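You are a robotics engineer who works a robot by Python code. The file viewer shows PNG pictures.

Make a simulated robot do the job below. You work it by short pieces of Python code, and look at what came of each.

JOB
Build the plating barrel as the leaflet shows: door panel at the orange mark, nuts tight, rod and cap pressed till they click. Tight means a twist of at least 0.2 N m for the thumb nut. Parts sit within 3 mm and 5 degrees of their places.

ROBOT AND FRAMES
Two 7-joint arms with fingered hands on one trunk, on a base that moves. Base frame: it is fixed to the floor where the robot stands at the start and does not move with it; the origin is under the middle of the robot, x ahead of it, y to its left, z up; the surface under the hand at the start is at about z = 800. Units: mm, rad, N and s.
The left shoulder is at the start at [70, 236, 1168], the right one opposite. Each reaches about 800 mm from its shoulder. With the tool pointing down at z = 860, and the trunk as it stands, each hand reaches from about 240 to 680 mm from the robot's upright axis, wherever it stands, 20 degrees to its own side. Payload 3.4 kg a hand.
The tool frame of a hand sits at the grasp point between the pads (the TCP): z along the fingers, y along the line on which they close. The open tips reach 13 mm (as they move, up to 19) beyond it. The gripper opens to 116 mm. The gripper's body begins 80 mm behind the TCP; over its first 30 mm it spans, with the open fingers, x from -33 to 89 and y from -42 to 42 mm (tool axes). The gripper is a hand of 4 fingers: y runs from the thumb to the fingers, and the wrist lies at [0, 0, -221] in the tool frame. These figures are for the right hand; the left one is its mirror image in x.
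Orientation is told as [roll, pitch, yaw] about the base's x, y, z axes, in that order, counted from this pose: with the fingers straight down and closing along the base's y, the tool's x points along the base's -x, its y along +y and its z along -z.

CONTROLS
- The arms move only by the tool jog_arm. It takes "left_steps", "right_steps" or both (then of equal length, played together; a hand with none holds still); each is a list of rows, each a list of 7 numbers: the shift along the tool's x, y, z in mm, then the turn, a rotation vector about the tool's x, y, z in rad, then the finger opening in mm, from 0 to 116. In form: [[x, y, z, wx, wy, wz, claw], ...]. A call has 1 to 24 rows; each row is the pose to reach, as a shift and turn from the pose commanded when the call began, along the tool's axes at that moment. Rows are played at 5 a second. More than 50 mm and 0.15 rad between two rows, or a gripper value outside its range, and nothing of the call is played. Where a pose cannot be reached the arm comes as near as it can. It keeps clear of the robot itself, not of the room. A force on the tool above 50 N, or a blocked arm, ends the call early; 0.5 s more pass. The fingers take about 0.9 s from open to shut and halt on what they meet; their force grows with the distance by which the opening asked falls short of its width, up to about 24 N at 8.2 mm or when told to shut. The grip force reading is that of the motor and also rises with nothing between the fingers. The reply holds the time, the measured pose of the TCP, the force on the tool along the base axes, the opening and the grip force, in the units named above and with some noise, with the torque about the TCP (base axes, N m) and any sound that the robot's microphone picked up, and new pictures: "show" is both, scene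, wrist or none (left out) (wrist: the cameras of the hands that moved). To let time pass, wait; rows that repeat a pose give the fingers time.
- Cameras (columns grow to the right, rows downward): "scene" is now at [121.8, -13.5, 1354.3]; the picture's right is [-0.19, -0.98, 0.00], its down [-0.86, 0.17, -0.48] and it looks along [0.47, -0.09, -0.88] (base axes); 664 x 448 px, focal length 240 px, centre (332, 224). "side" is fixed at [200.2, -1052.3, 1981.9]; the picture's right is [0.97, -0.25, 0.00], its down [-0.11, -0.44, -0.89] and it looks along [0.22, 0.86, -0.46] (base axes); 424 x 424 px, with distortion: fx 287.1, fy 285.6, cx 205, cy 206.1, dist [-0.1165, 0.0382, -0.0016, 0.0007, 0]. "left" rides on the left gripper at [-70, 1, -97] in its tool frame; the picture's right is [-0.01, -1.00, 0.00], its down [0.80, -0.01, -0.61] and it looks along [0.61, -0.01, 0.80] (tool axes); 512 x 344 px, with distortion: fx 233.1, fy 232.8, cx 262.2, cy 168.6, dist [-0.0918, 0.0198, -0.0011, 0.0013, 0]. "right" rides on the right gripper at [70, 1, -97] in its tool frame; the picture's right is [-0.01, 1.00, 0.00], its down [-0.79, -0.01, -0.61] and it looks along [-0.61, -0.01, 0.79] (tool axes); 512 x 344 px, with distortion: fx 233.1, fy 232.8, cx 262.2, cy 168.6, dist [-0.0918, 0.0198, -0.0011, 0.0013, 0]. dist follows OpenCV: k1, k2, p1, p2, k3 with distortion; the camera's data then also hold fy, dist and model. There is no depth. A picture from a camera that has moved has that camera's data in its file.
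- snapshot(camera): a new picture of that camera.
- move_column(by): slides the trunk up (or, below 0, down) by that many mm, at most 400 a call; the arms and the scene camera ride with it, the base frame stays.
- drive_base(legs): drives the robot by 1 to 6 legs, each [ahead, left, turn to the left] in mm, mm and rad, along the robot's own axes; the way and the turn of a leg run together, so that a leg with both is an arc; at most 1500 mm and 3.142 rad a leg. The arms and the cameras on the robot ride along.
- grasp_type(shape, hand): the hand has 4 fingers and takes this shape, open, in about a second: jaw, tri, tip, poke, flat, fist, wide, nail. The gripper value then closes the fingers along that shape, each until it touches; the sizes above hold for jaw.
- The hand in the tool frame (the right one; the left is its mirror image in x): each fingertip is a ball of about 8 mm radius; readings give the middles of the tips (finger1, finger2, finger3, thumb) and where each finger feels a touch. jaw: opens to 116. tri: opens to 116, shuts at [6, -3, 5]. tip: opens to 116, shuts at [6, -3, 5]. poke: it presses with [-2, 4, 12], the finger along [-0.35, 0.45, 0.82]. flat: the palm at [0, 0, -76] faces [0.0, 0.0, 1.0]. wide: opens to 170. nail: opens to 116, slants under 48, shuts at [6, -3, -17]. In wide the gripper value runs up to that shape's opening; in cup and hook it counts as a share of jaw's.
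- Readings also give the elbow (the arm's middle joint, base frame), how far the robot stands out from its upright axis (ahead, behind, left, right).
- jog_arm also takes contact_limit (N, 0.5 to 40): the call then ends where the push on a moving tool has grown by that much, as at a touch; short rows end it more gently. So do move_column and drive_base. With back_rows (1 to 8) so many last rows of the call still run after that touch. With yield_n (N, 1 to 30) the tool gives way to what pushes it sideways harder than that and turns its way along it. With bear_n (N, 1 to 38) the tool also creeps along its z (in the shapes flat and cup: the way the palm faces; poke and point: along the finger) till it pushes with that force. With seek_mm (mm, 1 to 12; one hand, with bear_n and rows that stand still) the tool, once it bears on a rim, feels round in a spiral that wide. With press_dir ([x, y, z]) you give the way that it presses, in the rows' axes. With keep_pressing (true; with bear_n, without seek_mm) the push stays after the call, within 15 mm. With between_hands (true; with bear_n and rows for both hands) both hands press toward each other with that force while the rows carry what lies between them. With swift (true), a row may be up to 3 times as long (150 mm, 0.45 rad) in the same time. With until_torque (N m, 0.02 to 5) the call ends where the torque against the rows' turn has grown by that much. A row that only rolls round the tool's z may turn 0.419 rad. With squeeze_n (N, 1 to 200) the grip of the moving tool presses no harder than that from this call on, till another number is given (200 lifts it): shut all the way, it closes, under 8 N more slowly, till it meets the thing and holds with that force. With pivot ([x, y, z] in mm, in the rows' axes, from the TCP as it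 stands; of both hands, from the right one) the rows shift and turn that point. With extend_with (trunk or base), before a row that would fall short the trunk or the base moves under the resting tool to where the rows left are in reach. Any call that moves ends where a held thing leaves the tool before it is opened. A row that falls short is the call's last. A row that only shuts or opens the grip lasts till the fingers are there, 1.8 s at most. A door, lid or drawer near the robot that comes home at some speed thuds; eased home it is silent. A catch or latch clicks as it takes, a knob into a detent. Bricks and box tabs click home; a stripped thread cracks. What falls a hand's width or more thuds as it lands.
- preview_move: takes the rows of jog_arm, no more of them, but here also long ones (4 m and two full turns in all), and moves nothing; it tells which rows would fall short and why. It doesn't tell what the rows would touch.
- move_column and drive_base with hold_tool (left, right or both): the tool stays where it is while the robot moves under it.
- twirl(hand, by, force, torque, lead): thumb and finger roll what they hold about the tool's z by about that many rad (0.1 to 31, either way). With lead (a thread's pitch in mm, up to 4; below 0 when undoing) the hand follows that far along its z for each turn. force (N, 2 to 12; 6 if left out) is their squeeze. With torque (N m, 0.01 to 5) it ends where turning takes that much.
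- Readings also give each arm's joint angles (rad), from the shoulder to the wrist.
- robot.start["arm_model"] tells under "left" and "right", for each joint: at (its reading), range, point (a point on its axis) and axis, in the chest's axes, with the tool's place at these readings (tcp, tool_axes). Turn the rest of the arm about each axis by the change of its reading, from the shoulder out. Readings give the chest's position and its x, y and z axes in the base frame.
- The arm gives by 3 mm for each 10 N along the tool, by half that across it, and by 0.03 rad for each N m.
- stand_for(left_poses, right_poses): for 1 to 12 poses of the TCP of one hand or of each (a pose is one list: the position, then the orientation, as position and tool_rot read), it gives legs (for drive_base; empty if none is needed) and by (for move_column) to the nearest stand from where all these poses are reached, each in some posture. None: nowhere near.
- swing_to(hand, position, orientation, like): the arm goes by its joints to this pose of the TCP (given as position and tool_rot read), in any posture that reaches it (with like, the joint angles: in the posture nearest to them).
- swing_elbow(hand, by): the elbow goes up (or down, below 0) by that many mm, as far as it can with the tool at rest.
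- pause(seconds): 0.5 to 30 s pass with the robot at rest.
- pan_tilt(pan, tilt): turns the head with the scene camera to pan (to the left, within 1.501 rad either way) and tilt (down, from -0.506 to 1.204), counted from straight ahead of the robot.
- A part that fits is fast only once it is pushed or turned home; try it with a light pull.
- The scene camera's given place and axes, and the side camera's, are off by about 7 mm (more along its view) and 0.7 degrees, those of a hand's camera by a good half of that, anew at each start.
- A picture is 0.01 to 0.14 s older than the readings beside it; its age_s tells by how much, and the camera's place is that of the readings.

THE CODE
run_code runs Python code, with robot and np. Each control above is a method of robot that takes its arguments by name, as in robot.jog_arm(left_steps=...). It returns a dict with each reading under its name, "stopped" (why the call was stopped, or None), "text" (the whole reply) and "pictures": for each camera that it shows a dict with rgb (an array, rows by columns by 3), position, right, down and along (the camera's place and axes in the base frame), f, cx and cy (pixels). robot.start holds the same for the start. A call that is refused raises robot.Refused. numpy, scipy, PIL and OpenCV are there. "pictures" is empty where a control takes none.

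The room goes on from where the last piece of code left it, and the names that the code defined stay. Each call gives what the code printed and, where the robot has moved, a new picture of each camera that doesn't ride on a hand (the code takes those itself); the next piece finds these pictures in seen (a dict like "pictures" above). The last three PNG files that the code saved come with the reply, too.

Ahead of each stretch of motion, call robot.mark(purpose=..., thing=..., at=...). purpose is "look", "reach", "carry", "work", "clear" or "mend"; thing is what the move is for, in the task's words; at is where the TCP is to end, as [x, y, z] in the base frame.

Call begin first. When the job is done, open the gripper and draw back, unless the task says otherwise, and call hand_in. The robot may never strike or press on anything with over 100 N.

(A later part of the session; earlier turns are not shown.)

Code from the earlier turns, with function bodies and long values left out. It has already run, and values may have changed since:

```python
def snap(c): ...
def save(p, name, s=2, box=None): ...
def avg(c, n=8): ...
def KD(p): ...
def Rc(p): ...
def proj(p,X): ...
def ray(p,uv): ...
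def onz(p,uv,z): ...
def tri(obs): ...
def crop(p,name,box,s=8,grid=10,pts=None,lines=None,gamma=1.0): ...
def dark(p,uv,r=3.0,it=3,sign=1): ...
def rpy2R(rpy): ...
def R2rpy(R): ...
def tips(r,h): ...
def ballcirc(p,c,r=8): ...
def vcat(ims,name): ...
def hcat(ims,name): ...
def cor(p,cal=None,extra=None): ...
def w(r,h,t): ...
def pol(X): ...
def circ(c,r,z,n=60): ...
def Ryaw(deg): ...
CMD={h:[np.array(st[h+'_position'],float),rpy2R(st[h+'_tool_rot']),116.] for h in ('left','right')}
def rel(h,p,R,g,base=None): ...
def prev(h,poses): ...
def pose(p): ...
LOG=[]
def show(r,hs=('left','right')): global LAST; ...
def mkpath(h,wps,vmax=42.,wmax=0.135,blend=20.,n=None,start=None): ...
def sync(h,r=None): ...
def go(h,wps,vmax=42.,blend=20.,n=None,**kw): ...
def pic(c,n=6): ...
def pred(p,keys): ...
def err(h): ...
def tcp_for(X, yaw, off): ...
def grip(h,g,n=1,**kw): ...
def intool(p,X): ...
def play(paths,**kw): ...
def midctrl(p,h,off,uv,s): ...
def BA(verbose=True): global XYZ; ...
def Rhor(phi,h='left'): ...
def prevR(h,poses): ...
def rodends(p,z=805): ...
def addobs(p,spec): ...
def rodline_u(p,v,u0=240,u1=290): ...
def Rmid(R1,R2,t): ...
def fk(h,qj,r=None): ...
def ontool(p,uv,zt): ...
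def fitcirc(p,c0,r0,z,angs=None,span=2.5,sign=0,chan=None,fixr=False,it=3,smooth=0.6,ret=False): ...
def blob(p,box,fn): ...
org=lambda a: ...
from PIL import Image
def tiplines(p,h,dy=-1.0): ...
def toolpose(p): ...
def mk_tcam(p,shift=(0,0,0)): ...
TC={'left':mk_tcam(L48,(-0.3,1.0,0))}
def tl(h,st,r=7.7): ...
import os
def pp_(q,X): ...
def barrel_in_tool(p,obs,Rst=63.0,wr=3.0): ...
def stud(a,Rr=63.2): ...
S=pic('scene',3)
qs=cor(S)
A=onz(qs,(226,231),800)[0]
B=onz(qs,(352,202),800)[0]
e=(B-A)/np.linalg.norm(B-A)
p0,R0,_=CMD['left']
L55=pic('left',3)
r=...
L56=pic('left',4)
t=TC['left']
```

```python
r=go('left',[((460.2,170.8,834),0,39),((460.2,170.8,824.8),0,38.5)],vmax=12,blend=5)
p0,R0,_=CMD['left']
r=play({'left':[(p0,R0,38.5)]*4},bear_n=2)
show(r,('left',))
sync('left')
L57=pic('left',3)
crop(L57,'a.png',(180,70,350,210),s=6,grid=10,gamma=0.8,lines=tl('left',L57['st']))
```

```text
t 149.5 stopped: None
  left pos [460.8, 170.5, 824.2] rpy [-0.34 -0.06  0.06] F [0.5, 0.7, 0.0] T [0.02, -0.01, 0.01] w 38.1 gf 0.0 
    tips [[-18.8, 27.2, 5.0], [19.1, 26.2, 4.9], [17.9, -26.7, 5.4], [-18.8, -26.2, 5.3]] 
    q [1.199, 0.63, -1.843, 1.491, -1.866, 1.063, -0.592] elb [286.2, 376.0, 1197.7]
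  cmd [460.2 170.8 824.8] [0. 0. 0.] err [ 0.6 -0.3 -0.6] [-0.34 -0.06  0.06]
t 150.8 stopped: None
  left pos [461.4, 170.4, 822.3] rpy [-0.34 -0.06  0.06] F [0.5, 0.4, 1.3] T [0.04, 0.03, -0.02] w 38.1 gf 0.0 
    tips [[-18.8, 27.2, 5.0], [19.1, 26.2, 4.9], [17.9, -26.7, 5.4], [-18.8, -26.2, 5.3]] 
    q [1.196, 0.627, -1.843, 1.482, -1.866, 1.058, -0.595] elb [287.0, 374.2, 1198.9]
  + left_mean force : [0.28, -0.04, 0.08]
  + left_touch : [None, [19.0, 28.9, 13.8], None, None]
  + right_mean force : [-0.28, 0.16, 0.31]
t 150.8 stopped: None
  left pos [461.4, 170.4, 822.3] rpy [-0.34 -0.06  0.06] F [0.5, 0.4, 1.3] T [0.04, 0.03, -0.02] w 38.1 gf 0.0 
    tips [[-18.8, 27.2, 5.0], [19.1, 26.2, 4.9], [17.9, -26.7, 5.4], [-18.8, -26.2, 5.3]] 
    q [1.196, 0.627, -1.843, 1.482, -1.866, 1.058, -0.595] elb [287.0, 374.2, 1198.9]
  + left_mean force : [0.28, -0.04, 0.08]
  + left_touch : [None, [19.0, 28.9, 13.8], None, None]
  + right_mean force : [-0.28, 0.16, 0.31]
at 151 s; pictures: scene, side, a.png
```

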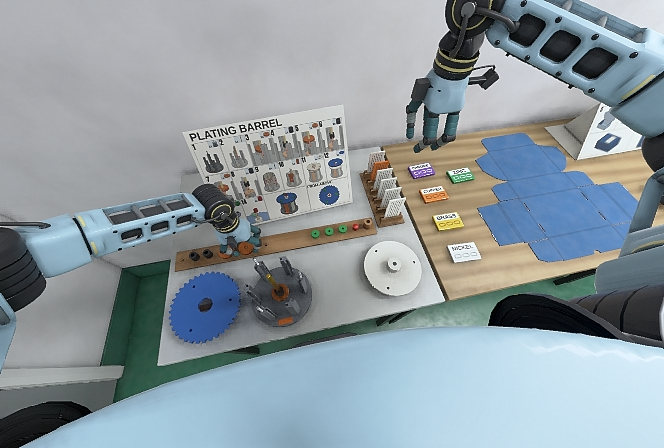

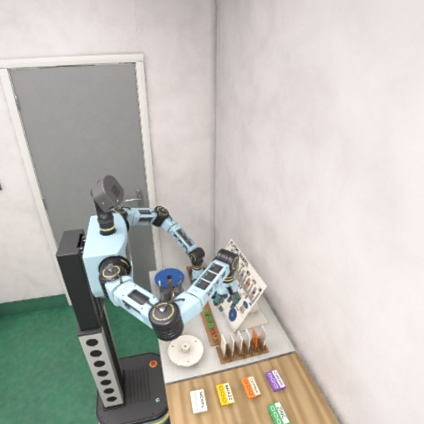

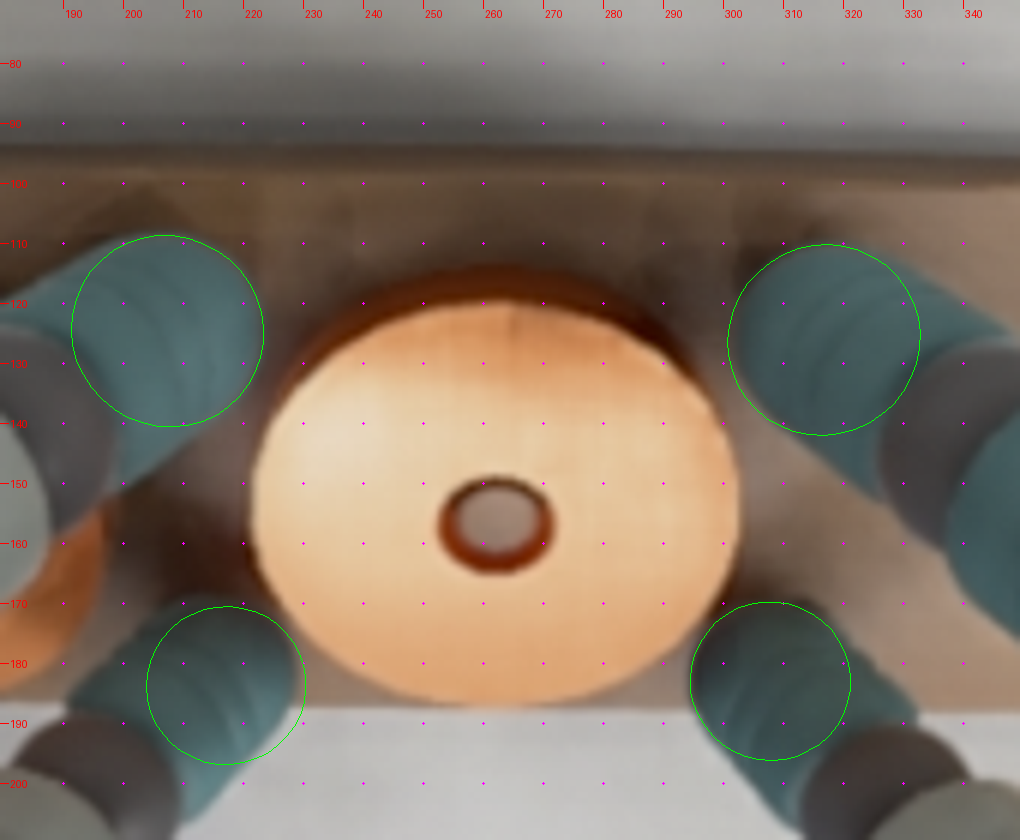

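```python
X=onz(TC['left'],(262.2,157.0),6.0)[0]; print(X.round(2),CMD['left'][0])
p0,R0,_=CMD['left']
if abs(X[0])<1.5 and abs(X[1])<1.5:
    r=play({'left':[(p0,R0,38.5),(p0,R0,0),(p0,R0,0)]},bear_n=2,squeeze_n=10)
    show(r,('left',)); sync('left')
    p0,R0,_=CMD['left']; print(p0)
    robot.mark(purpose='carry',thing='second disc',at=[298,81,915])
    r=play({'left':[(p0+[0,0,dz],R0,0) for dz in(2,5,9,14,19)]})
    show(r,('left',))
    L58=pic('left',3)
    crop(L58,'a.png',(180,70,350,210),s=6,grid=10,gamma=0.8,lines=tl('left',L58['st']))
```

```text
[0.44 0.21 6.  ] [461.4 170.4 822.3]
t 152.8 stopped: None
  left pos [461.5, 169.2, 824.2] rpy [-0.29 -0.11  0.  ] F [-0.6, 1.1, 9.5] T [-0.01, 0.01, -0.01] w 21.6 gf 6.1 
    tips [[-19.4, 14.6, 3.3], [19.0, 16.2, 3.6], [19.2, -15.4, 3.1], [-19.4, -14.1, 2.2]] 
    q [1.199, 0.628, -1.841, 1.485, -1.864, 1.061, -0.595] elb [289.5, 377.1, 1198.5]
  + left_mean force : [-0.22, 0.46, 2.55]
  + left_touch : [[-15.1, 13.1, 11.1], [16.2, 16.1, 8.5], [15.3, -14.2, 10.9], [-16.0, -13.7, 10.7]]
  + right_mean force : [0.03, -0.09, 0.11]
t 152.8 stopped: None
  left pos [461.5, 169.2, 824.2] rpy [-0.29 -0.11  0.  ] F [-0.6, 1.1, 9.5] T [-0.01, 0.01, -0.01] w 21.6 gf 6.1 
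    tips [[-19.4, 14.6, 3.3], [19.0, 16.2, 3.6], [19.2, -15.4, 3.1], [-19.4, -14.1, 2.2]] 
    q [1.199, 0.628, -1.841, 1.485, -1.864, 1.061, -0.595] elb [289.5, 377.1, 1198.5]
  + left_mean force : [-0.22, 0.46, 2.55]
  + left_touch : [[-15.1, 13.1, 11.1], [16.2, 16.1, 8.5], [15.3, -14.2, 10.9], [-16.0, -13.7, 10.7]]
  + right_mean force : [0.03, -0.09, 0.11]
[461.5 169.2 824.2]
t 154.4 stopped: None
  left pos [460.4, 170.3, 840.0] rpy [-0.29 -0.11  0.  ] F [-0.9, -0.3, -1.0] T [-0.02, 0.0, 0.0] w 20.9 gf 10.5 
    tips [[-18.8, 14.5, 3.2], [19.0, 16.2, 3.6], [19.0, -15.3, 2.6], [-19.2, -14.2, 2.2]] 
    q [1.227, 0.656, -1.833, 1.541, -1.859, 1.093, -0.581] elb [287.8, 381.9, 1206.9]
  + left_touch : [[-14.1, 15.3, 12.0], [13.6, 17.2, 12.6], [13.9, -16.1, 12.3], [-14.9, -13.8, 12.9]]
t 154.4 stopped: None
  left pos [460.4, 170.3, 840.0] rpy [-0.29 -0.11  0.  ] F [-0.9, -0.3, -1.0] T [-0.02, 0.0, 0.0] w 20.9 gf 10.5 
    tips [[-18.8, 14.5, 3.2], [19.0, 16.2, 3.6], [19.0, -15.3, 2.6], [-19.2, -14.2, 2.2]] 
    q [1.227, 0.656, -1.833, 1.541, -1.859, 1.093, -0.581] elb [287.8, 381.9, 1206.9]
  + left_touch : [[-14.1, 15.3, 12.0], [13.6, 17.2, 12.6], [13.9, -16.1, 12.3], [-14.9, -13.8, 12.9]]
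at 154 s; pictures: scene, side, a.png
```

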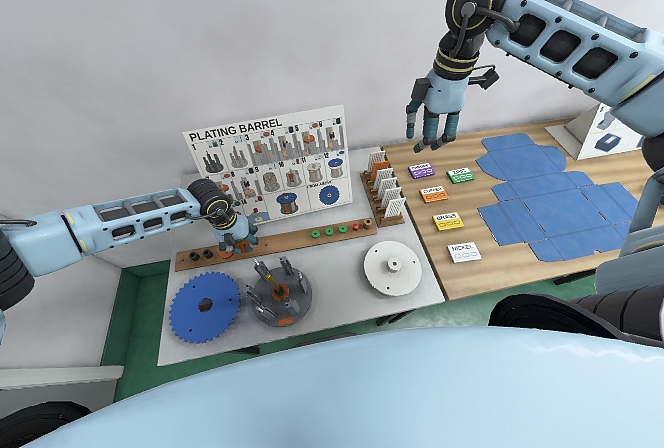

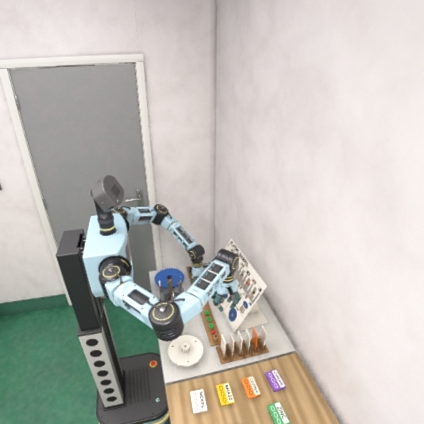

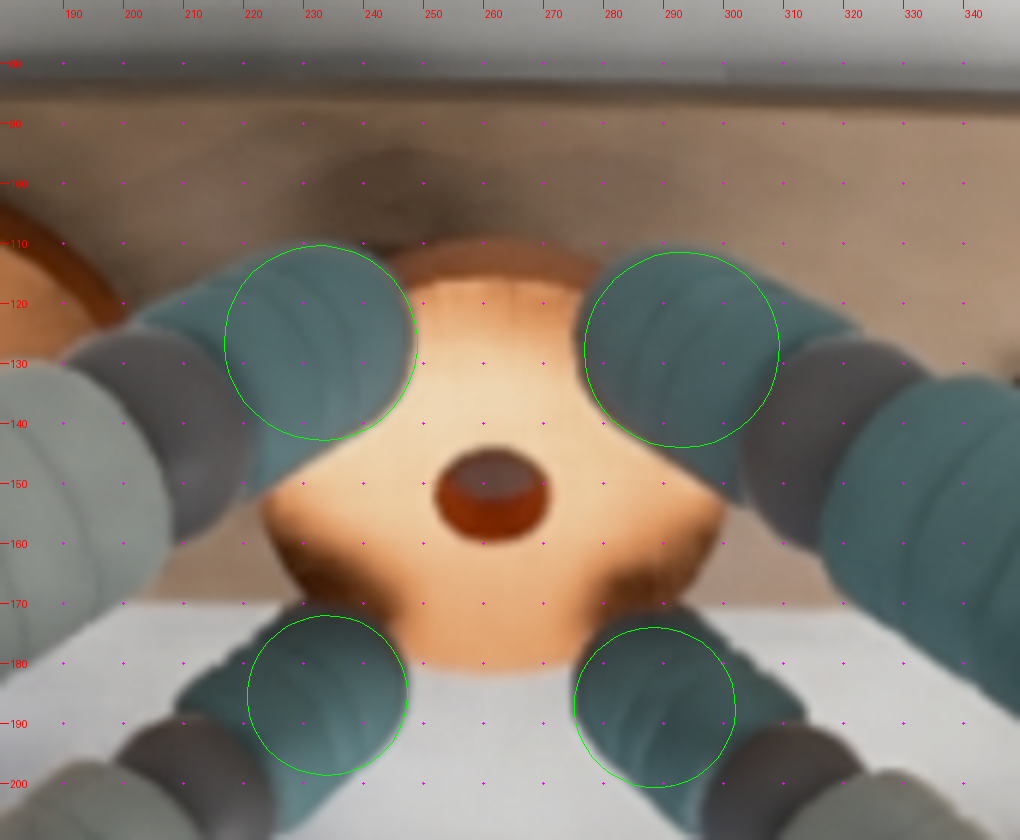

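```python
X=onz(TC['left'],(261.5,152.0),11.2)[0]; print('hole',X.round(2))
r=go('left',[((459,168,870),0,0),((420,146,1000),0,0),((298.6,80.2,1012),0,0)],vmax=28,blend=40)
show(r,('left',))
L59=pic('left',4)
Image.fromarray(np.clip(L59['rgb'],0,255).astype('uint8')).resize((1024,688),Image.LANCZOS).save('b.png')
crop(L59,'a.png',(180,50,350,190),s=6,grid=10,gamma=0.8)
```

```text
hole [ 0.63  0.62 11.2 ]
t 157.3 stopped: None
  left pos [297.8, 82.5, 1009.6] rpy [0.17 0.06 0.  ] F [0.9, -0.2, -1.0] T [0.08, 0.03, 0.0] w 20.7 gf 10.5 
    tips [[-18.8, 14.5, 3.2], [19.0, 16.2, 3.6], [19.0, -15.3, 2.6], [-19.2, -14.2, 2.2]] 
    q [1.485, 0.672, -1.716, 2.339, -1.758, 1.478, 0.11] elb [298.9, 383.9, 1267.2]
  + left_touch : [[-14.5, 15.1, 11.5], [14.3, 17.3, 12.1], [13.9, -16.9, 12.4], [-15.0, -14.7, 11.5]]
  cmd [ 298.6   80.2 1012. ] [0. 0. 0.] err [-0.8  2.3 -2.4] [ 0.17  0.06 -0.  ]
t 157.3 stopped: None
  left pos [297.8, 82.5, 1009.6] rpy [0.17 0.06 0.  ] F [0.9, -0.2, -1.0] T [0.08, 0.03, 0.0] w 20.7 gf 10.5 
    tips [[-18.8, 14.5, 3.2], [19.0, 16.2, 3.6], [19.0, -15.3, 2.6], [-19.2, -14.2, 2.2]] 
    q [1.485, 0.672, -1.716, 2.339, -1.758, 1.478, 0.11] elb [298.9, 383.9, 1267.2]
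  + left_touch : [[-14.5, 15.1, 11.5], [14.3, 17.3, 12.1], [13.9, -16.9, 12.4], [-15.0, -14.7, 11.5]]
at 157 s; pictures: scene, side, b.png, a.png
```

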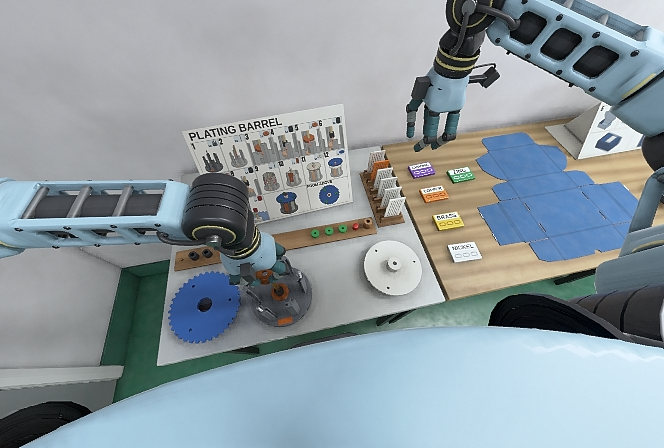

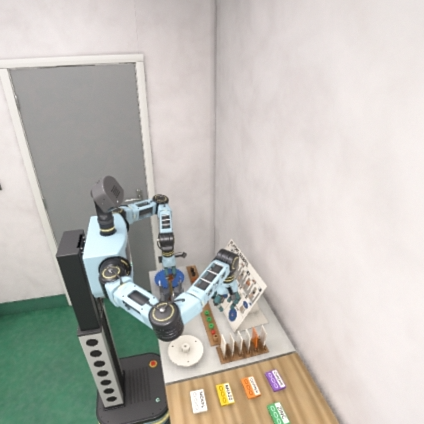

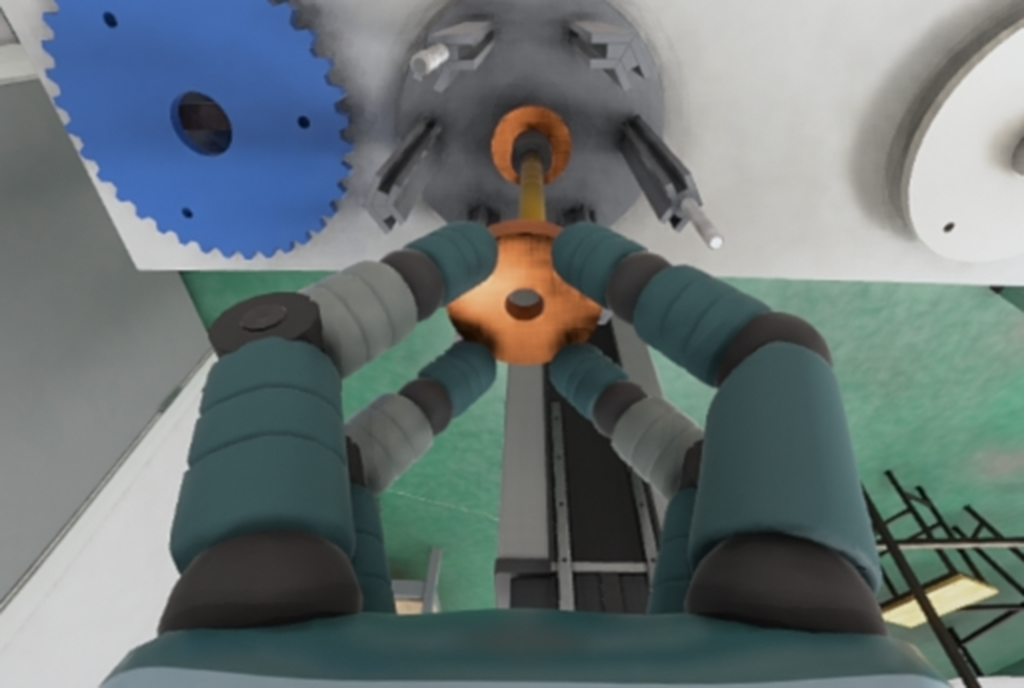

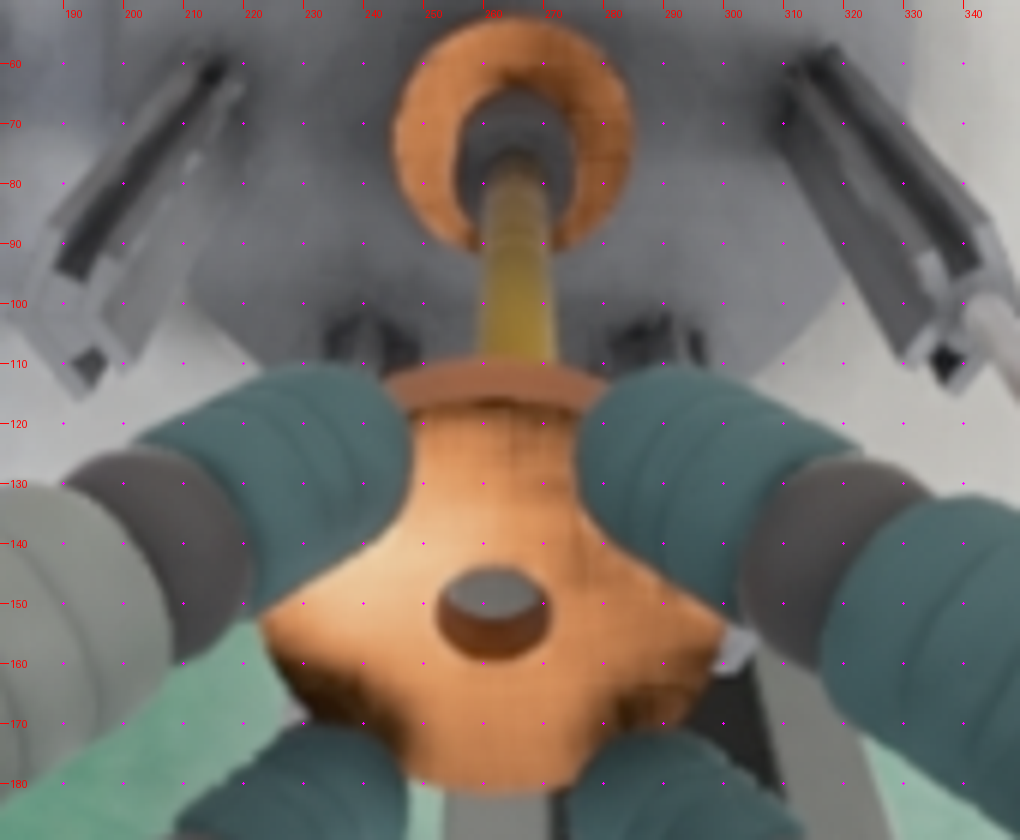

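```python
def multi(p,boxes,name='a.png',s=10,grid=5,**kw):
    ims=[]
    for i,b in enumerate(boxes):
        crop(p,'/tmp/_m.png',b,s=s,grid=grid,**kw); ims.append(Image.open('/tmp/_m.png').copy())
    W=sum(i.width for i in ims); im=Image.new('RGB',(W,max(i.height for i in ims))); x=0
    for i in ims: im.paste(i,(x,0)); x+=i.width
    os.remove('/tmp/_m.png'); im.save(name)
multi(L59,[(195,12,235,52),(335,95,375,135),(240,48,290,98)])
```

```text
at 157 s; pictures: a.png
```

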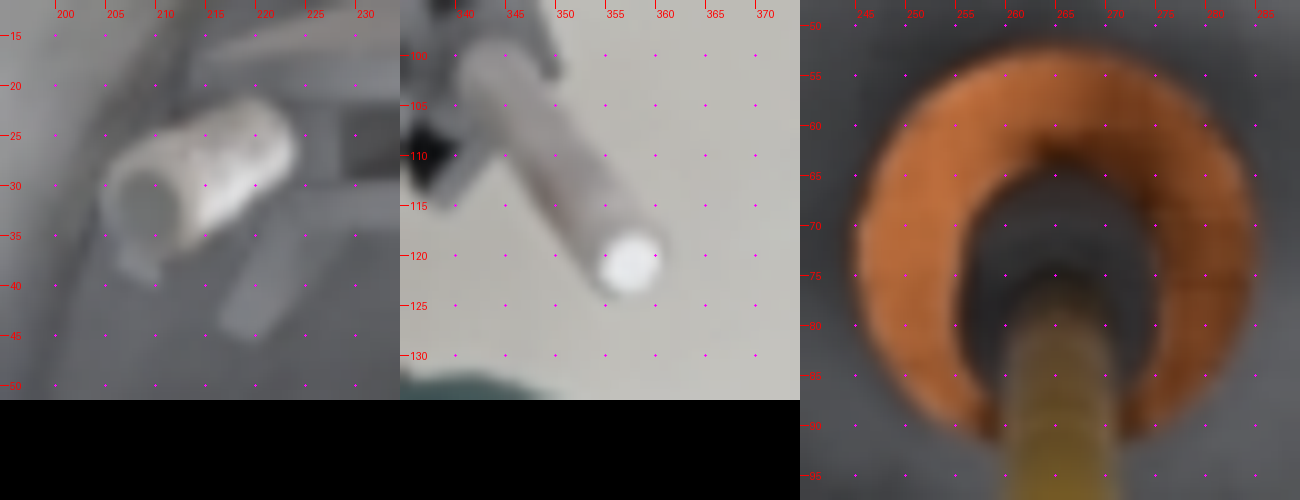

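```python
for Rr in(63.5,64):
    R,t=barrel_in_tool(L59,[(stud(31,Rr),(209.2,32.6)),(stud(271,Rr),(357.5,120.8)),((0,0,844.3),(265.1,73.8))])
    print(Rr,'rod top in tool',(R@np.array([0,0,981.])+t).round(2),(R@np.array([0,0,900.])+t).round(2), proj(TC['left'],R@np.array([0,0,930.])+t))
print(onz(TC['left'],(261.9,151.7),11.2))
print(toolpose(L59)[0])
```

```text
res [ 0.1 -0.1 -0.2 -0.2  0.3  0.5  0.2 -0.9  0.1 -0.5] x [ 0.91  0.13 -0.8 ] [ 0.1  -0.39  0.42]
63.5 rod top in tool [-0.17 -1.99 27.79] [ -0.81  -2.09 108.79] [[265.6 104.1]]
res [-0.1 -0.2 -0.1 -0.1  0.2  0.6  0.3 -1.   0.1  0.1] x [1.42 0.1  0.18] [ 0.12 -0.48  0.41]
64 rod top in tool [ 0.36 -2.03 28.77] [ -0.39  -2.1  109.77] [[265.61 104.19]]
[[ 0.42  0.4  11.2 ]]
[ 296.73   80.77 1010.65]
at 157 s; pictures: none, as the robot has not moved
```

```python
p0,R0,_=CMD['left']
pp=p0+np.array([0.25,-2.2,0])
r=play({'left':[(np.r_[pp[:2],z],R0,0) for z in(1009,1006,1004.5)]})
show(r,('left',))
L60=pic('left',4)
multi(L60,[(195,12,235,52),(335,95,375,135),(240,48,290,118),(245,135,280,170)])
```

```text
t 158.3 stopped: None
  left pos [297.7, 77.8, 1003.1] rpy [0.06 0.17 0.  ] F [0.0, -0.5, -1.6] T [0.0, 0.01, -0.02] w 20.7 gf 10.0 
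    tips [[-18.8, 14.5, 3.2], [19.0, 16.2, 3.6], [19.0, -15.3, 2.6], [-19.2, -14.2, 2.2]] 
    q [1.471, 0.66, -1.728, 2.327, -1.778, 1.47, 0.112] elb [300.8, 380.8, 1260.5]
  + left_touch : [[-14.4, 14.8, 12.4], [13.9, 17.2, 12.3], [13.9, -15.7, 11.9], [-14.2, -14.7, 12.0]]
t 158.3 stopped: None
  left pos [297.7, 77.8, 1003.1] rpy [0.06 0.17 0.  ] F [0.0, -0.5, -1.6] T [0.0, 0.01, -0.02] w 20.7 gf 10.0 
    tips [[-18.8, 14.5, 3.2], [19.0, 16.2, 3.6], [19.0, -15.3, 2.6], [-19.2, -14.2, 2.2]] 
    q [1.471, 0.66, -1.728, 2.327, -1.778, 1.47, 0.112] elb [300.8, 380.8, 1260.5]
  + left_touch : [[-14.4, 14.8, 12.4], [13.9, 17.2, 12.3], [13.9, -15.7, 11.9], [-14.2, -14.7, 12.0]]
at 158 s; pictures: scene, side, a.png
```

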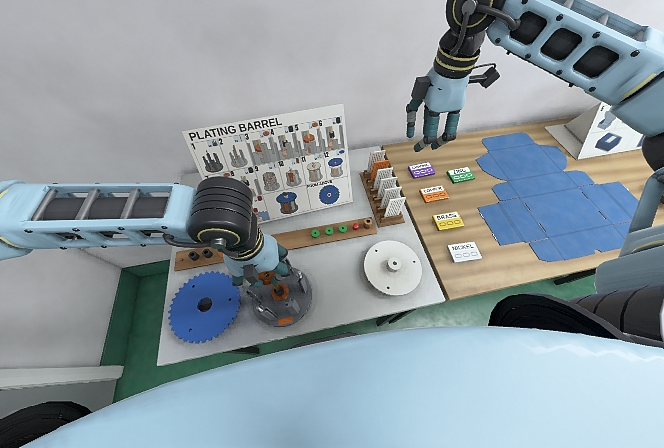

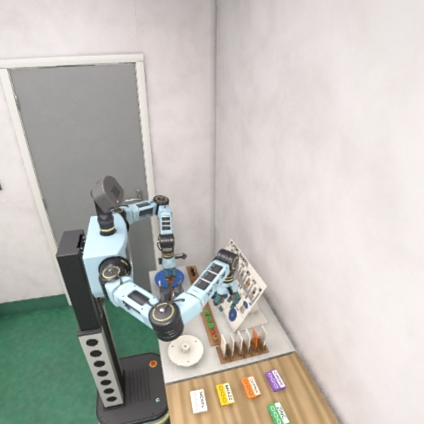

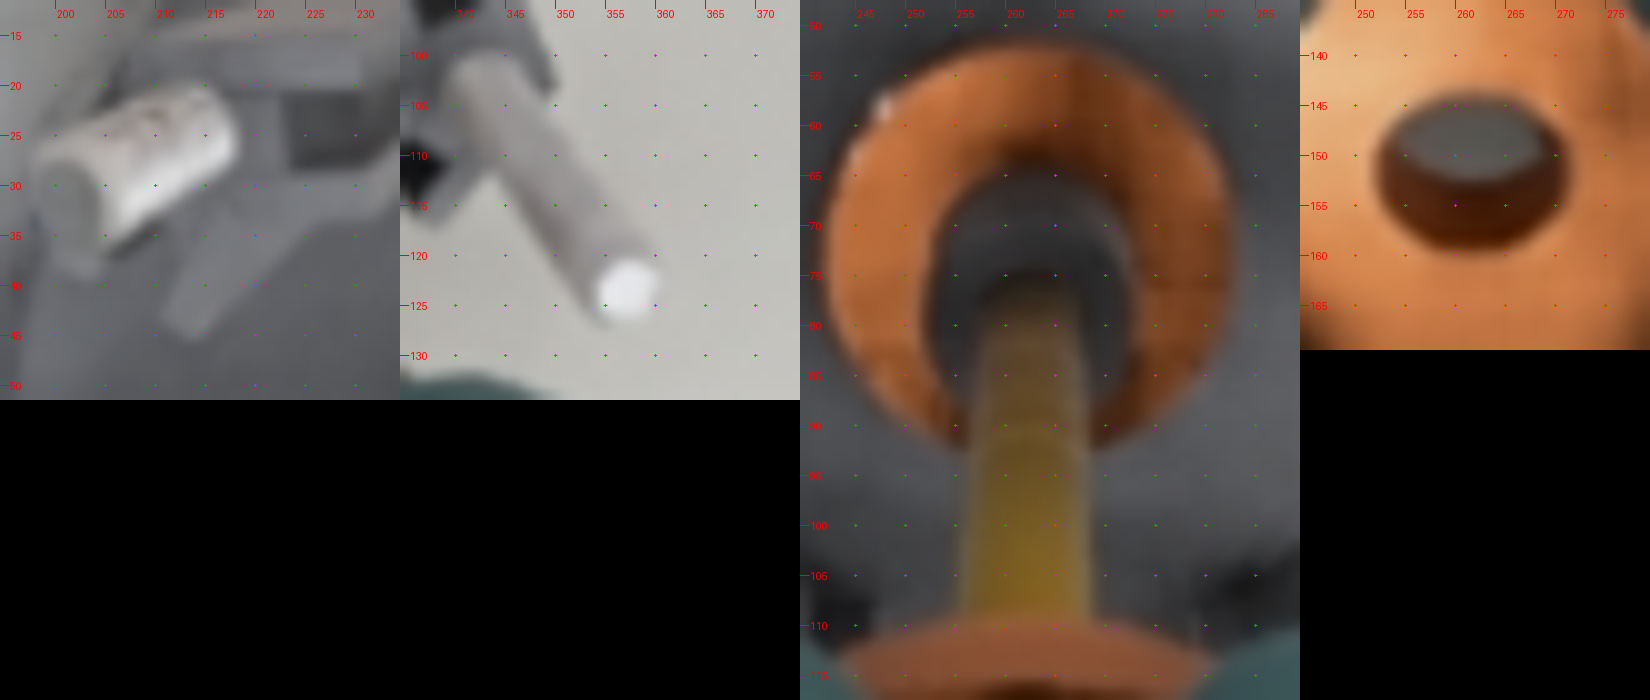

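```python
for Rr in(63.5,64):
    R,t=barrel_in_tool(L60,[(stud(31,Rr),(201.5,32.0)),(stud(271,Rr),(357.2,123.4)),((0,0,844.3),(262.4,73.8))])
    top=R@np.array([0,0,981.])+t
    print(Rr,'rod top in tool',top.round(2), proj(TC['left'],R@np.array([0,0,930.])+t))
hole=onz(TC['left'],(261.7,151.7),11.2)[0]; print(hole)
```

```text
res [ 0.1 -0.2 -0.3 -0.3  0.3  0.6  0.3 -1.2  0.2 -0.6] x [-0.01 -2.02 -0.93] [ 0.12 -0.53  0.46]
63.5 rod top in tool [-1.18  0.62 21.17] [[262.13 105.77]]
res [-0.1 -0.3 -0.1 -0.2  0.2  0.8  0.3 -1.4  0.2  0. ] x [ 0.49 -2.03  0.03] [ 0.14 -0.62  0.44]
64 rod top in tool [-0.65  0.59 22.13] [[262.13 105.85]]
[ 0.43  0.51 11.2 ]
at 158 s; pictures: none, as the robot has not moved
```

```python
p0,R0,_=CMD['left']
pp=p0+np.array([1.1,0.1,0])
r=play({'left':[(np.r_[pp[:2],z],R0,0) for z in(1004,1002,999.5,997,994,990,985)]},contact_limit=2.5)
show(r,('left',))
L61=pic('left',4)
crop(L61,'a.png',(180,50,350,190),s=6,grid=10,gamma=0.8)
```

```text
t 160.2 stopped: None
  left pos [299.6, 80.3, 982.5] rpy [0.06 0.17 0.  ] F [0.4, -0.7, -0.9] T [-0.02, 0.02, 0.02] w 20.7 gf 10.2 
    tips [[-18.8, 14.5, 3.2], [19.0, 16.2, 3.6], [19.0, -15.3, 2.6], [-19.2, -14.2, 2.2]] 
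    q [1.433, 0.656, -1.768, 2.302, -1.841, 1.438, 0.105] elb [298.2, 382.3, 1256.5]
  + left_touch : [[-14.2, 14.8, 12.3], [14.1, 16.8, 12.8], [13.0, -15.7, 11.5], [-14.7, -15.2, 12.7]]
t 160.2 stopped: None
  left pos [299.6, 80.3, 982.5] rpy [0.06 0.17 0.  ] F [0.4, -0.7, -0.9] T [-0.02, 0.02, 0.02] w 20.7 gf 10.2 
    tips [[-18.8, 14.5, 3.2], [19.0, 16.2, 3.6], [19.0, -15.3, 2.6], [-19.2, -14.2, 2.2]] 
    q [1.433, 0.656, -1.768, 2.302, -1.841, 1.438, 0.105] elb [298.2, 382.3, 1256.5]
  + left_touch : [[-14.2, 14.8, 12.3], [14.1, 16.8, 12.8], [13.0, -15.7, 11.5], [-14.7, -15.2, 12.7]]
at 160 s; pictures: scene, side, a.png
```

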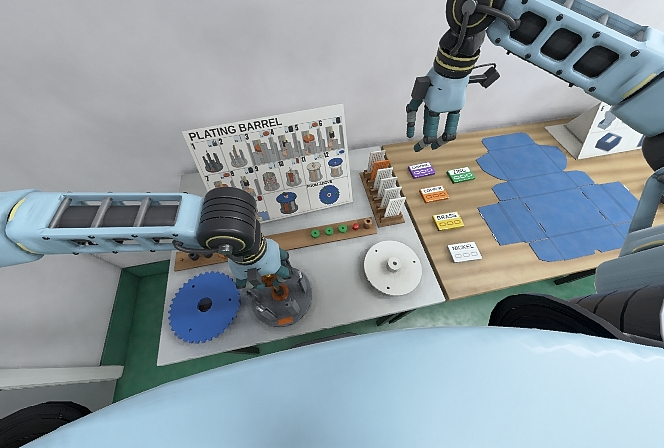

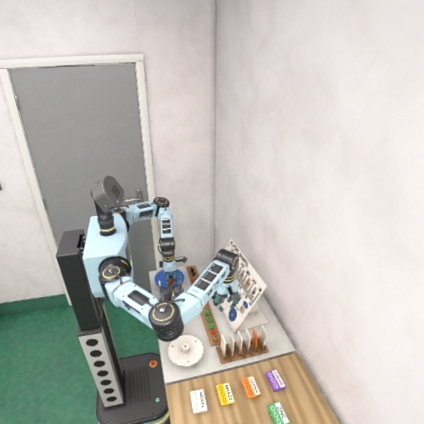

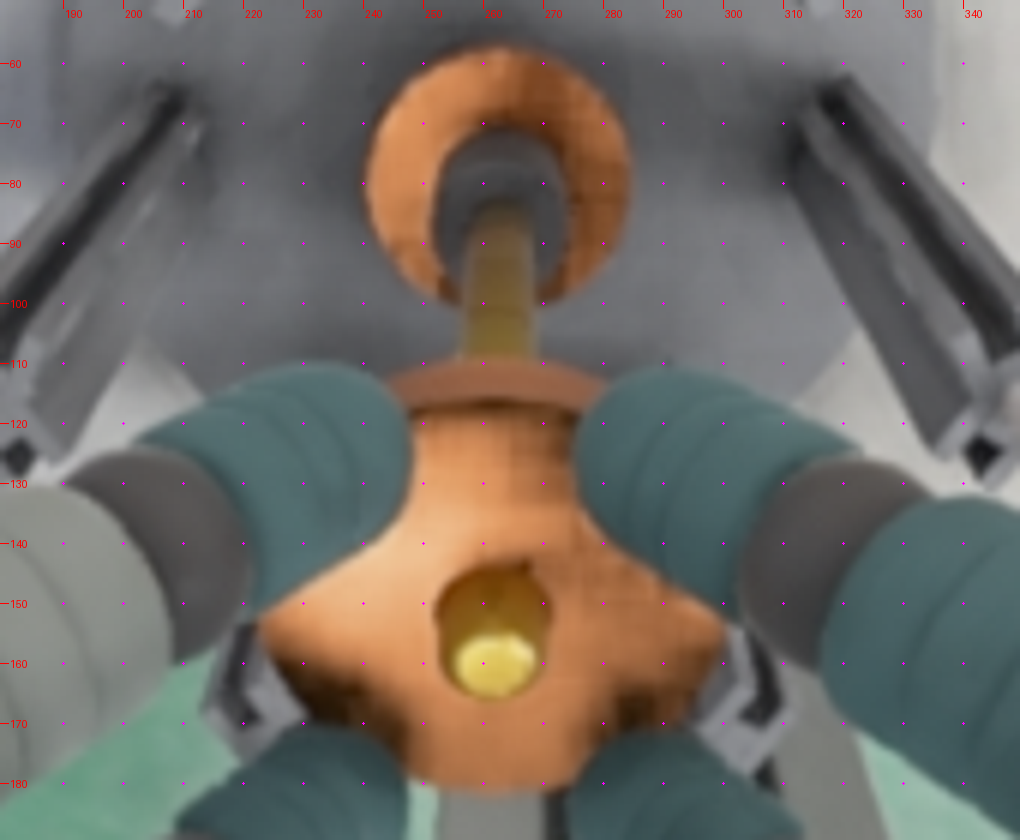

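```python
p0,R0,_=CMD['left']
rows=[(np.r_[p0[:2],z],R0,0) for z in(977,968,959,950,941,932,923,916,912)]
r=play({'left':rows},contact_limit=4)
show(r,('left',))
if r['stopped'] is None:
    p0,R0,_=CMD['left']
    robot.mark(purpose='clear',thing='second disc',at=[299,79,1004])
    r=play({'left':[(p0,R0,26.5),(p0,R0,26.5),(p0+[0,0,8],R0,26.5),(p0+[0,0,35],R0,26.5),(p0+[0,0,70],R0,26.5)]})
    show(r,('left',))
    L62=pic('left',3)
    Image.fromarray(np.clip(L62['rgb'],0,255).astype('uint8')).resize((1024,688),Image.LANCZOS).save('b.png')
```

```text
t 163.5 stopped: None
  left pos [298.7, 78.3, 909.9] rpy [0.17 0.17 0.  ] F [0.3, 0.6, -0.9] T [0.03, -0.01, 0.0] w 20.7 gf 9.8 
    tips [[-18.9, 14.9, 2.8], [19.0, 16.2, 3.6], [19.0, -15.3, 2.6], [-19.2, -14.2, 2.2]] 
    q [1.299, 0.614, -1.888, 2.18, -2.037, 1.33, 0.091] elb [298.4, 371.1, 1218.4]
  + left_touch : [[-14.6, 14.7, 11.6], [13.6, 17.0, 12.0], [14.0, -16.6, 11.9], [-15.2, -15.9, 12.1]]
t 163.5 stopped: None
  left pos [298.7, 78.3, 909.9] rpy [0.17 0.17 0.  ] F [0.3, 0.6, -0.9] T [0.03, -0.01, 0.0] w 20.7 gf 9.8 
    tips [[-18.9, 14.9, 2.8], [19.0, 16.2, 3.6], [19.0, -15.3, 2.6], [-19.2, -14.2, 2.2]] 
    q [1.299, 0.614, -1.888, 2.18, -2.037, 1.33, 0.091] elb [298.4, 371.1, 1218.4]
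  + left_touch : [[-14.6, 14.7, 11.6], [13.6, 17.0, 12.0], [14.0, -16.6, 11.9], [-15.2, -15.9, 12.1]]
t 165.5 stopped: None
  left pos [298.6, 78.7, 979.8] rpy [-0.06  0.    0.17] F [0.6, 0.5, 0.2] T [0.01, 0.0, 0.0] w 26.1 gf 0.1 
    tips [[-19.5, 22.8, 4.7], [18.5, 21.5, 4.1], [19.0, -20.7, 4.2], [-20.1, -20.4, 4.9]] 
    q [1.421, 0.656, -1.778, 2.3, -1.864, 1.429, 0.108] elb [298.5, 382.9, 1249.9]
t 165.5 stopped: None
  left pos [298.6, 78.7, 979.8] rpy [-0.06  0.    0.17] F [0.6, 0.5, 0.2] T [0.01, 0.0, 0.0] w 26.1 gf 0.1 
    tips [[-19.5, 22.8, 4.7], [18.5, 21.5, 4.1], [19.0, -20.7, 4.2], [-20.1, -20.4, 4.9]] 
    q [1.421, 0.656, -1.778, 2.3, -1.864, 1.429, 0.108] elb [298.5, 382.9, 1249.9]
at 165 s; pictures: scene, side, b.png
```

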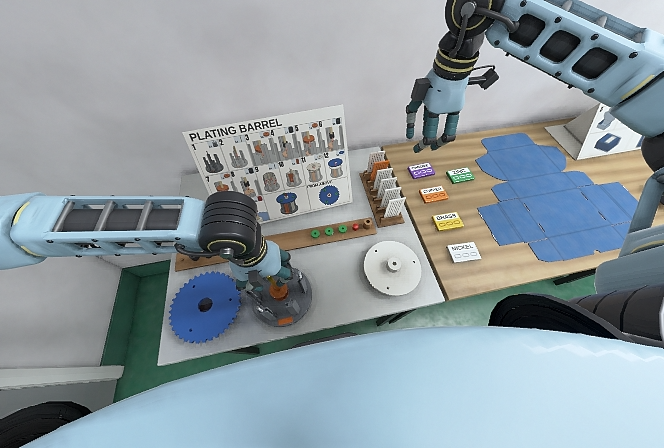

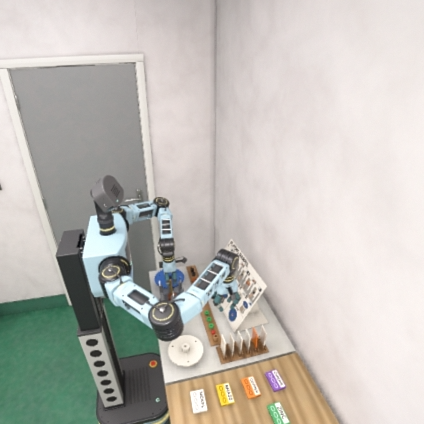

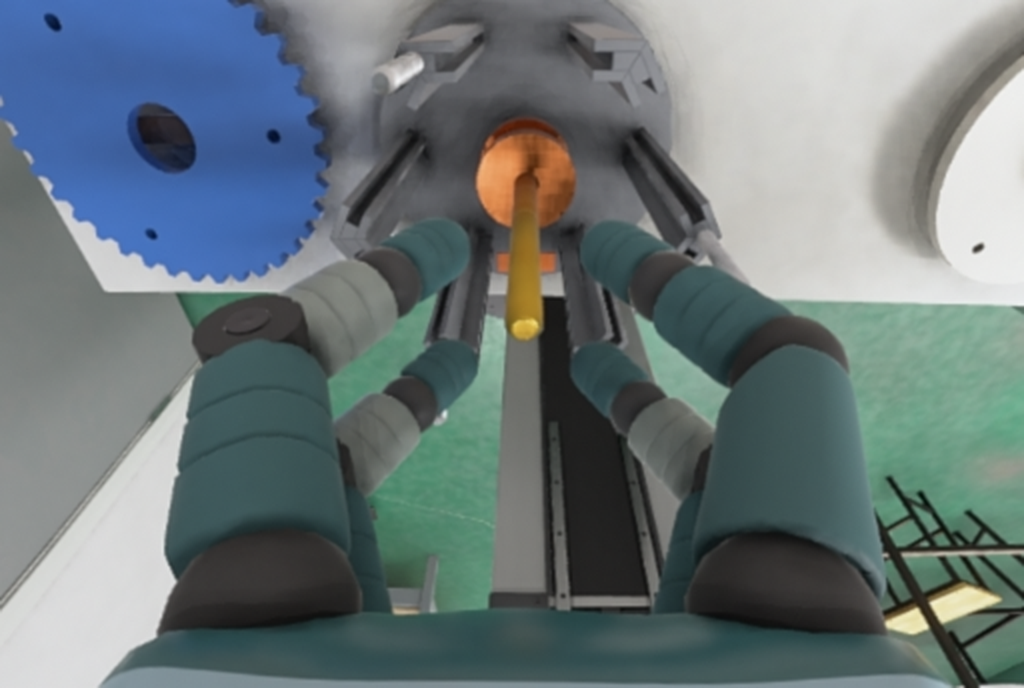

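```python
T=tcp_for((460.0,316.3,850),-45,(-19,0,0))
robot.mark(purpose='reach',thing='second spacer',at=[round(T[0]),round(T[1]),828])
r=go('left',[((299,79,1006),0,27),((385,205,995),-22,29),((T[0],T[1],900),-45,31),(T,-45,31)],vmax=42,blend=24)
show(r,('left',))
L63=pic('left',4)
crop(L63,'a.png',(180,60,350,200),s=6,grid=10,gamma=0.7,lines=tl('left',L63['st']))
```

```text
t 169.0 stopped: None
  left pos [447.0, 328.1, 848.3] rpy [  0.    -0.06 -44.98] F [-0.4, 0.4, -0.7] T [0.03, 0.0, 0.02] w 30.2 gf 0.1 
    tips [[-19.2, 23.1, 5.7], [19.4, 22.9, 4.7], [19.8, -22.3, 5.2], [-19.4, -24.2, 5.2]] 
    q [1.258, 1.038, -1.868, 1.592, -1.77, 1.012, -1.721] elb [224.6, 463.4, 1235.8]
  cmd [446.56 329.74 850.  ] [  0.   0. -45.] err [ 0.44 -1.64 -1.7 ] [-0.04 -0.04  0.02]
t 169.0 stopped: None
  left pos [447.0, 328.1, 848.3] rpy [  0.    -0.06 -44.98] F [-0.4, 0.4, -0.7] T [0.03, 0.0, 0.02] w 30.2 gf 0.1 
    tips [[-19.2, 23.1, 5.7], [19.4, 22.9, 4.7], [19.8, -22.3, 5.2], [-19.4, -24.2, 5.2]] 
    q [1.258, 1.038, -1.868, 1.592, -1.77, 1.012, -1.721] elb [224.6, 463.4, 1235.8]
at 169 s; pictures: scene, side, a.png
```

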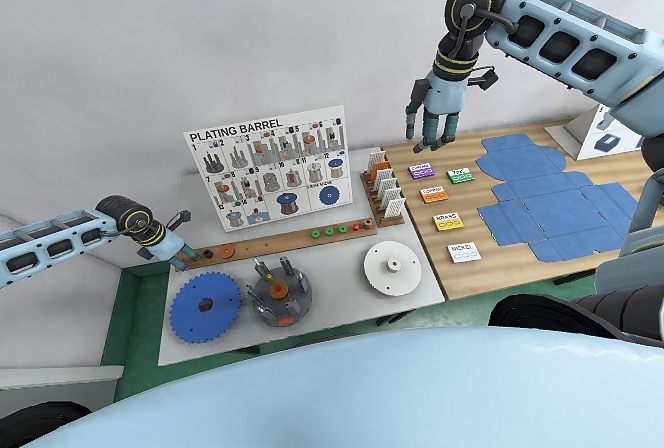

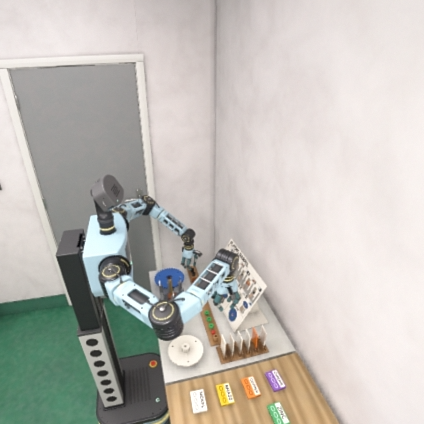

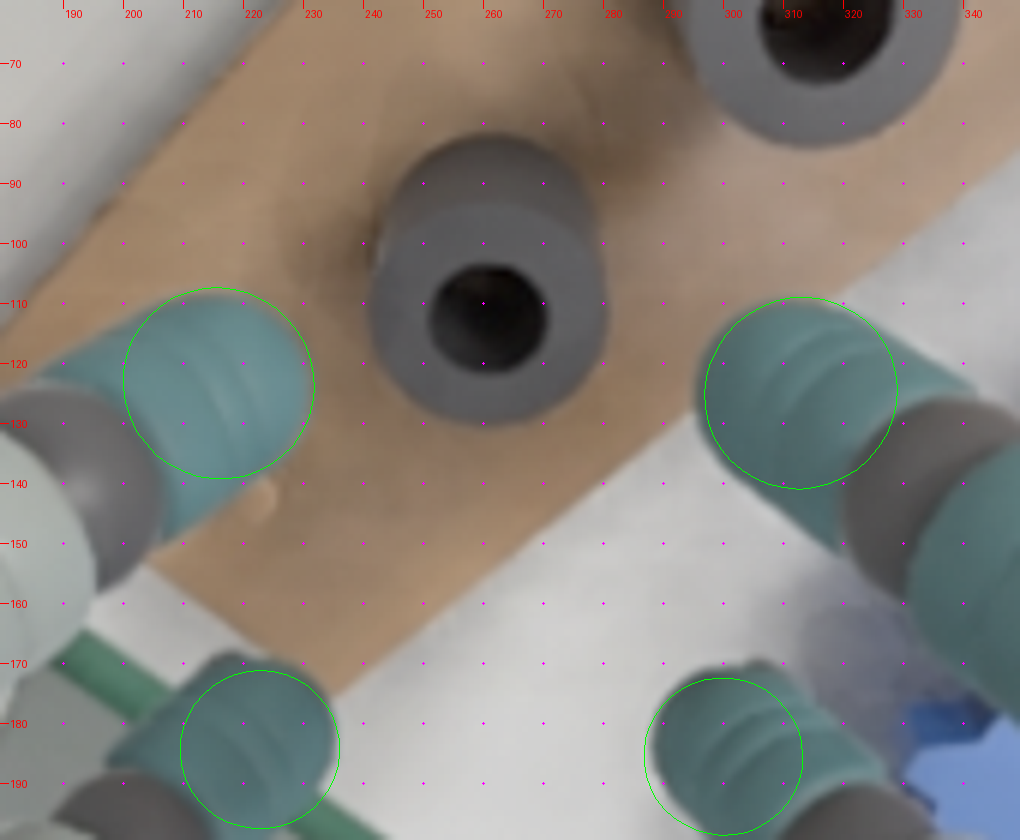

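```python
t=TC['left']
for z in(18.5,19.5,20.5):
    X=onz(t,(260.9,112.5),z)[0]; print(z,X.round(2),np.linalg.norm(onz(t,(241.0,112),z)[0]-onz(t,(280.7,112),z)[0]).round(2), onz(t,(222.5,143),z+15)[0].round(1))
X=onz(t,(260.9,112.5),19.5)[0]
p0,R0,_=CMD['left']
d=R0@np.array([X[0]+18.9,X[1]-0.2,0]); print(d)
pp=p0+0.8*d
r=go('left',[(np.r_[pp[:2],842],None,31),(np.r_[pp[:2],828.5],None,31)],vmax=10,blend=6)
L64=pic('left',4)
crop(L64,'a.png',(180,60,350,200),s=6,grid=10,gamma=0.7,lines=tl('left',L64['st']))
```

```text
18.5 [-19.68   1.28  18.5 ] 21.09 [ 8.6 26.3 33.5]
19.5 [-19.25   1.28  19.5 ] 21.28 [ 9.2 26.5 34.5]
20.5 [-18.81   1.29  20.5 ] 21.46 [ 9.8 26.7 35.5]
[1.01 0.52 0.  ]
t 170.1 stopped: None
  left pos [446.3, 330.1, 826.0] rpy [ -0.11   0.06 -45.03] F [0.1, -0.2, 0.0] T [0.0, 0.0, -0.01] w 30.2 gf 0.0 
    tips [[-19.2, 23.1, 5.7], [19.4, 22.9, 4.7], [19.8, -22.3, 5.2], [-19.4, -24.2, 5.2]] 
    q [1.213, 0.998, -1.873, 1.525, -1.772, 0.965, -1.737] elb [227.1, 452.9, 1224.4]
  cmd [447.37 330.15 828.5 ] [  0.   0. -45.] err [-1.07 -0.05 -2.5 ] [-0.04  0.12 -0.03]
at 170 s; pictures: scene, side, a.png
```

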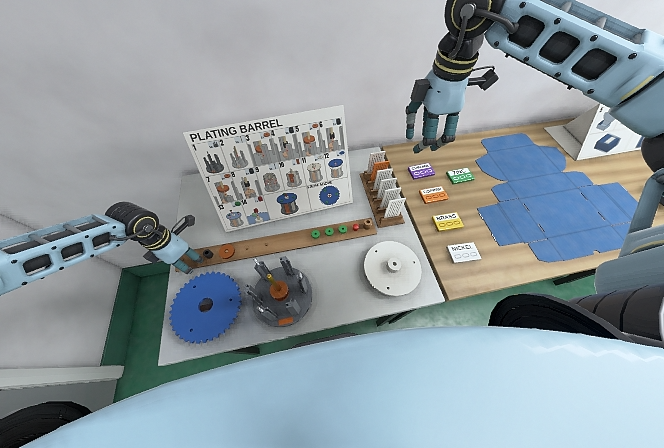

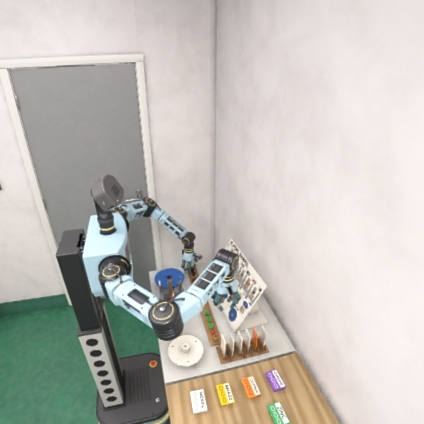

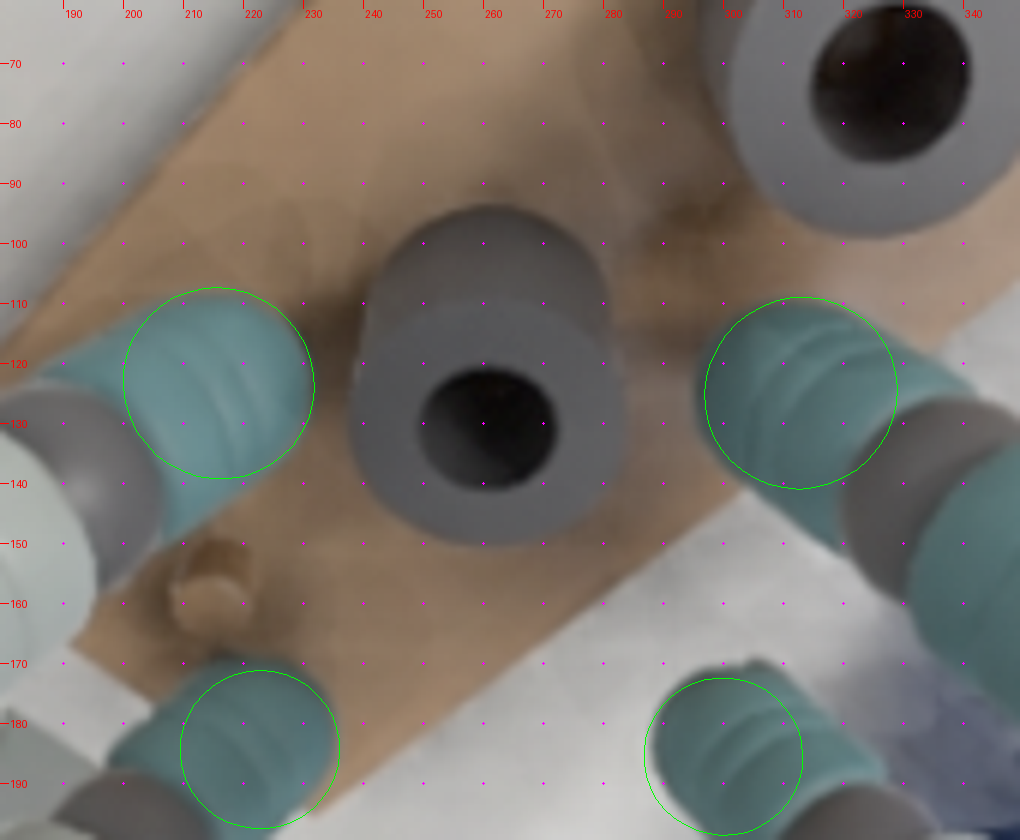

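```python
p0,R0,_=CMD['left']
r=play({'left':[(p0,R0,26),(p0,R0,0),(p0,R0,0)]},squeeze_n=7)
show(r,('left',))
tc=r.get('left_touch')
T=tcp_for((299,80.2,1012),-30,(-18.8,0.6,0))
if tc and tc[0] and tc[3] and abs(tc[0][0]+18.8)<2.2 and abs(tc[3][0]+18.8)<2.2:
    robot.mark(purpose='carry',thing='second spacer',at=[round(T[0]),round(T[1]),924])
    r=play({'left':[(p0+[0,0,dz],R0,0) for dz in(3,9,17,27,38)]})
    show(r,('left',))
L65=pic('left',3)
crop(L65,'a.png',(180,60,350,200),s=6,grid=10,gamma=0.7,lines=tl('left',L65['st']))
```

```text
t 171.7 stopped: None
  left pos [446.3, 330.5, 826.0] rpy [ -0.17   0.06 -45.03] F [-0.2, 0.7, -0.5] T [-0.01, 0.03, 0.02] w 15.7 gf 1.0 
    tips [[-19.4, 18.4, 5.4], [19.5, 5.7, 5.1], [18.6, -8.5, 5.3], [-18.7, -20.3, 4.5]] 
    q [1.213, 0.998, -1.873, 1.527, -1.772, 0.965, -1.735] elb [227.1, 452.9, 1224.4]
  + left_mean force : [0.1, -0.15, -0.12]
  + right_mean force : [0.0, -0.21, -0.03]
t 171.7 stopped: None
  left pos [446.3, 330.5, 826.0] rpy [ -0.17   0.06 -45.03] F [-0.2, 0.7, -0.5] T [-0.01, 0.03, 0.02] w 15.7 gf 1.0 
    tips [[-19.4, 18.4, 5.4], [19.5, 5.7, 5.1], [18.6, -8.5, 5.3], [-18.7, -20.3, 4.5]] 
    q [1.213, 0.998, -1.873, 1.527, -1.772, 0.965, -1.735] elb [227.1, 452.9, 1224.4]
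  + left_mean force : [0.1, -0.15, -0.12]
  + right_mean force : [0.0, -0.21, -0.03]
at 172 s; pictures: scene, side, a.png
```

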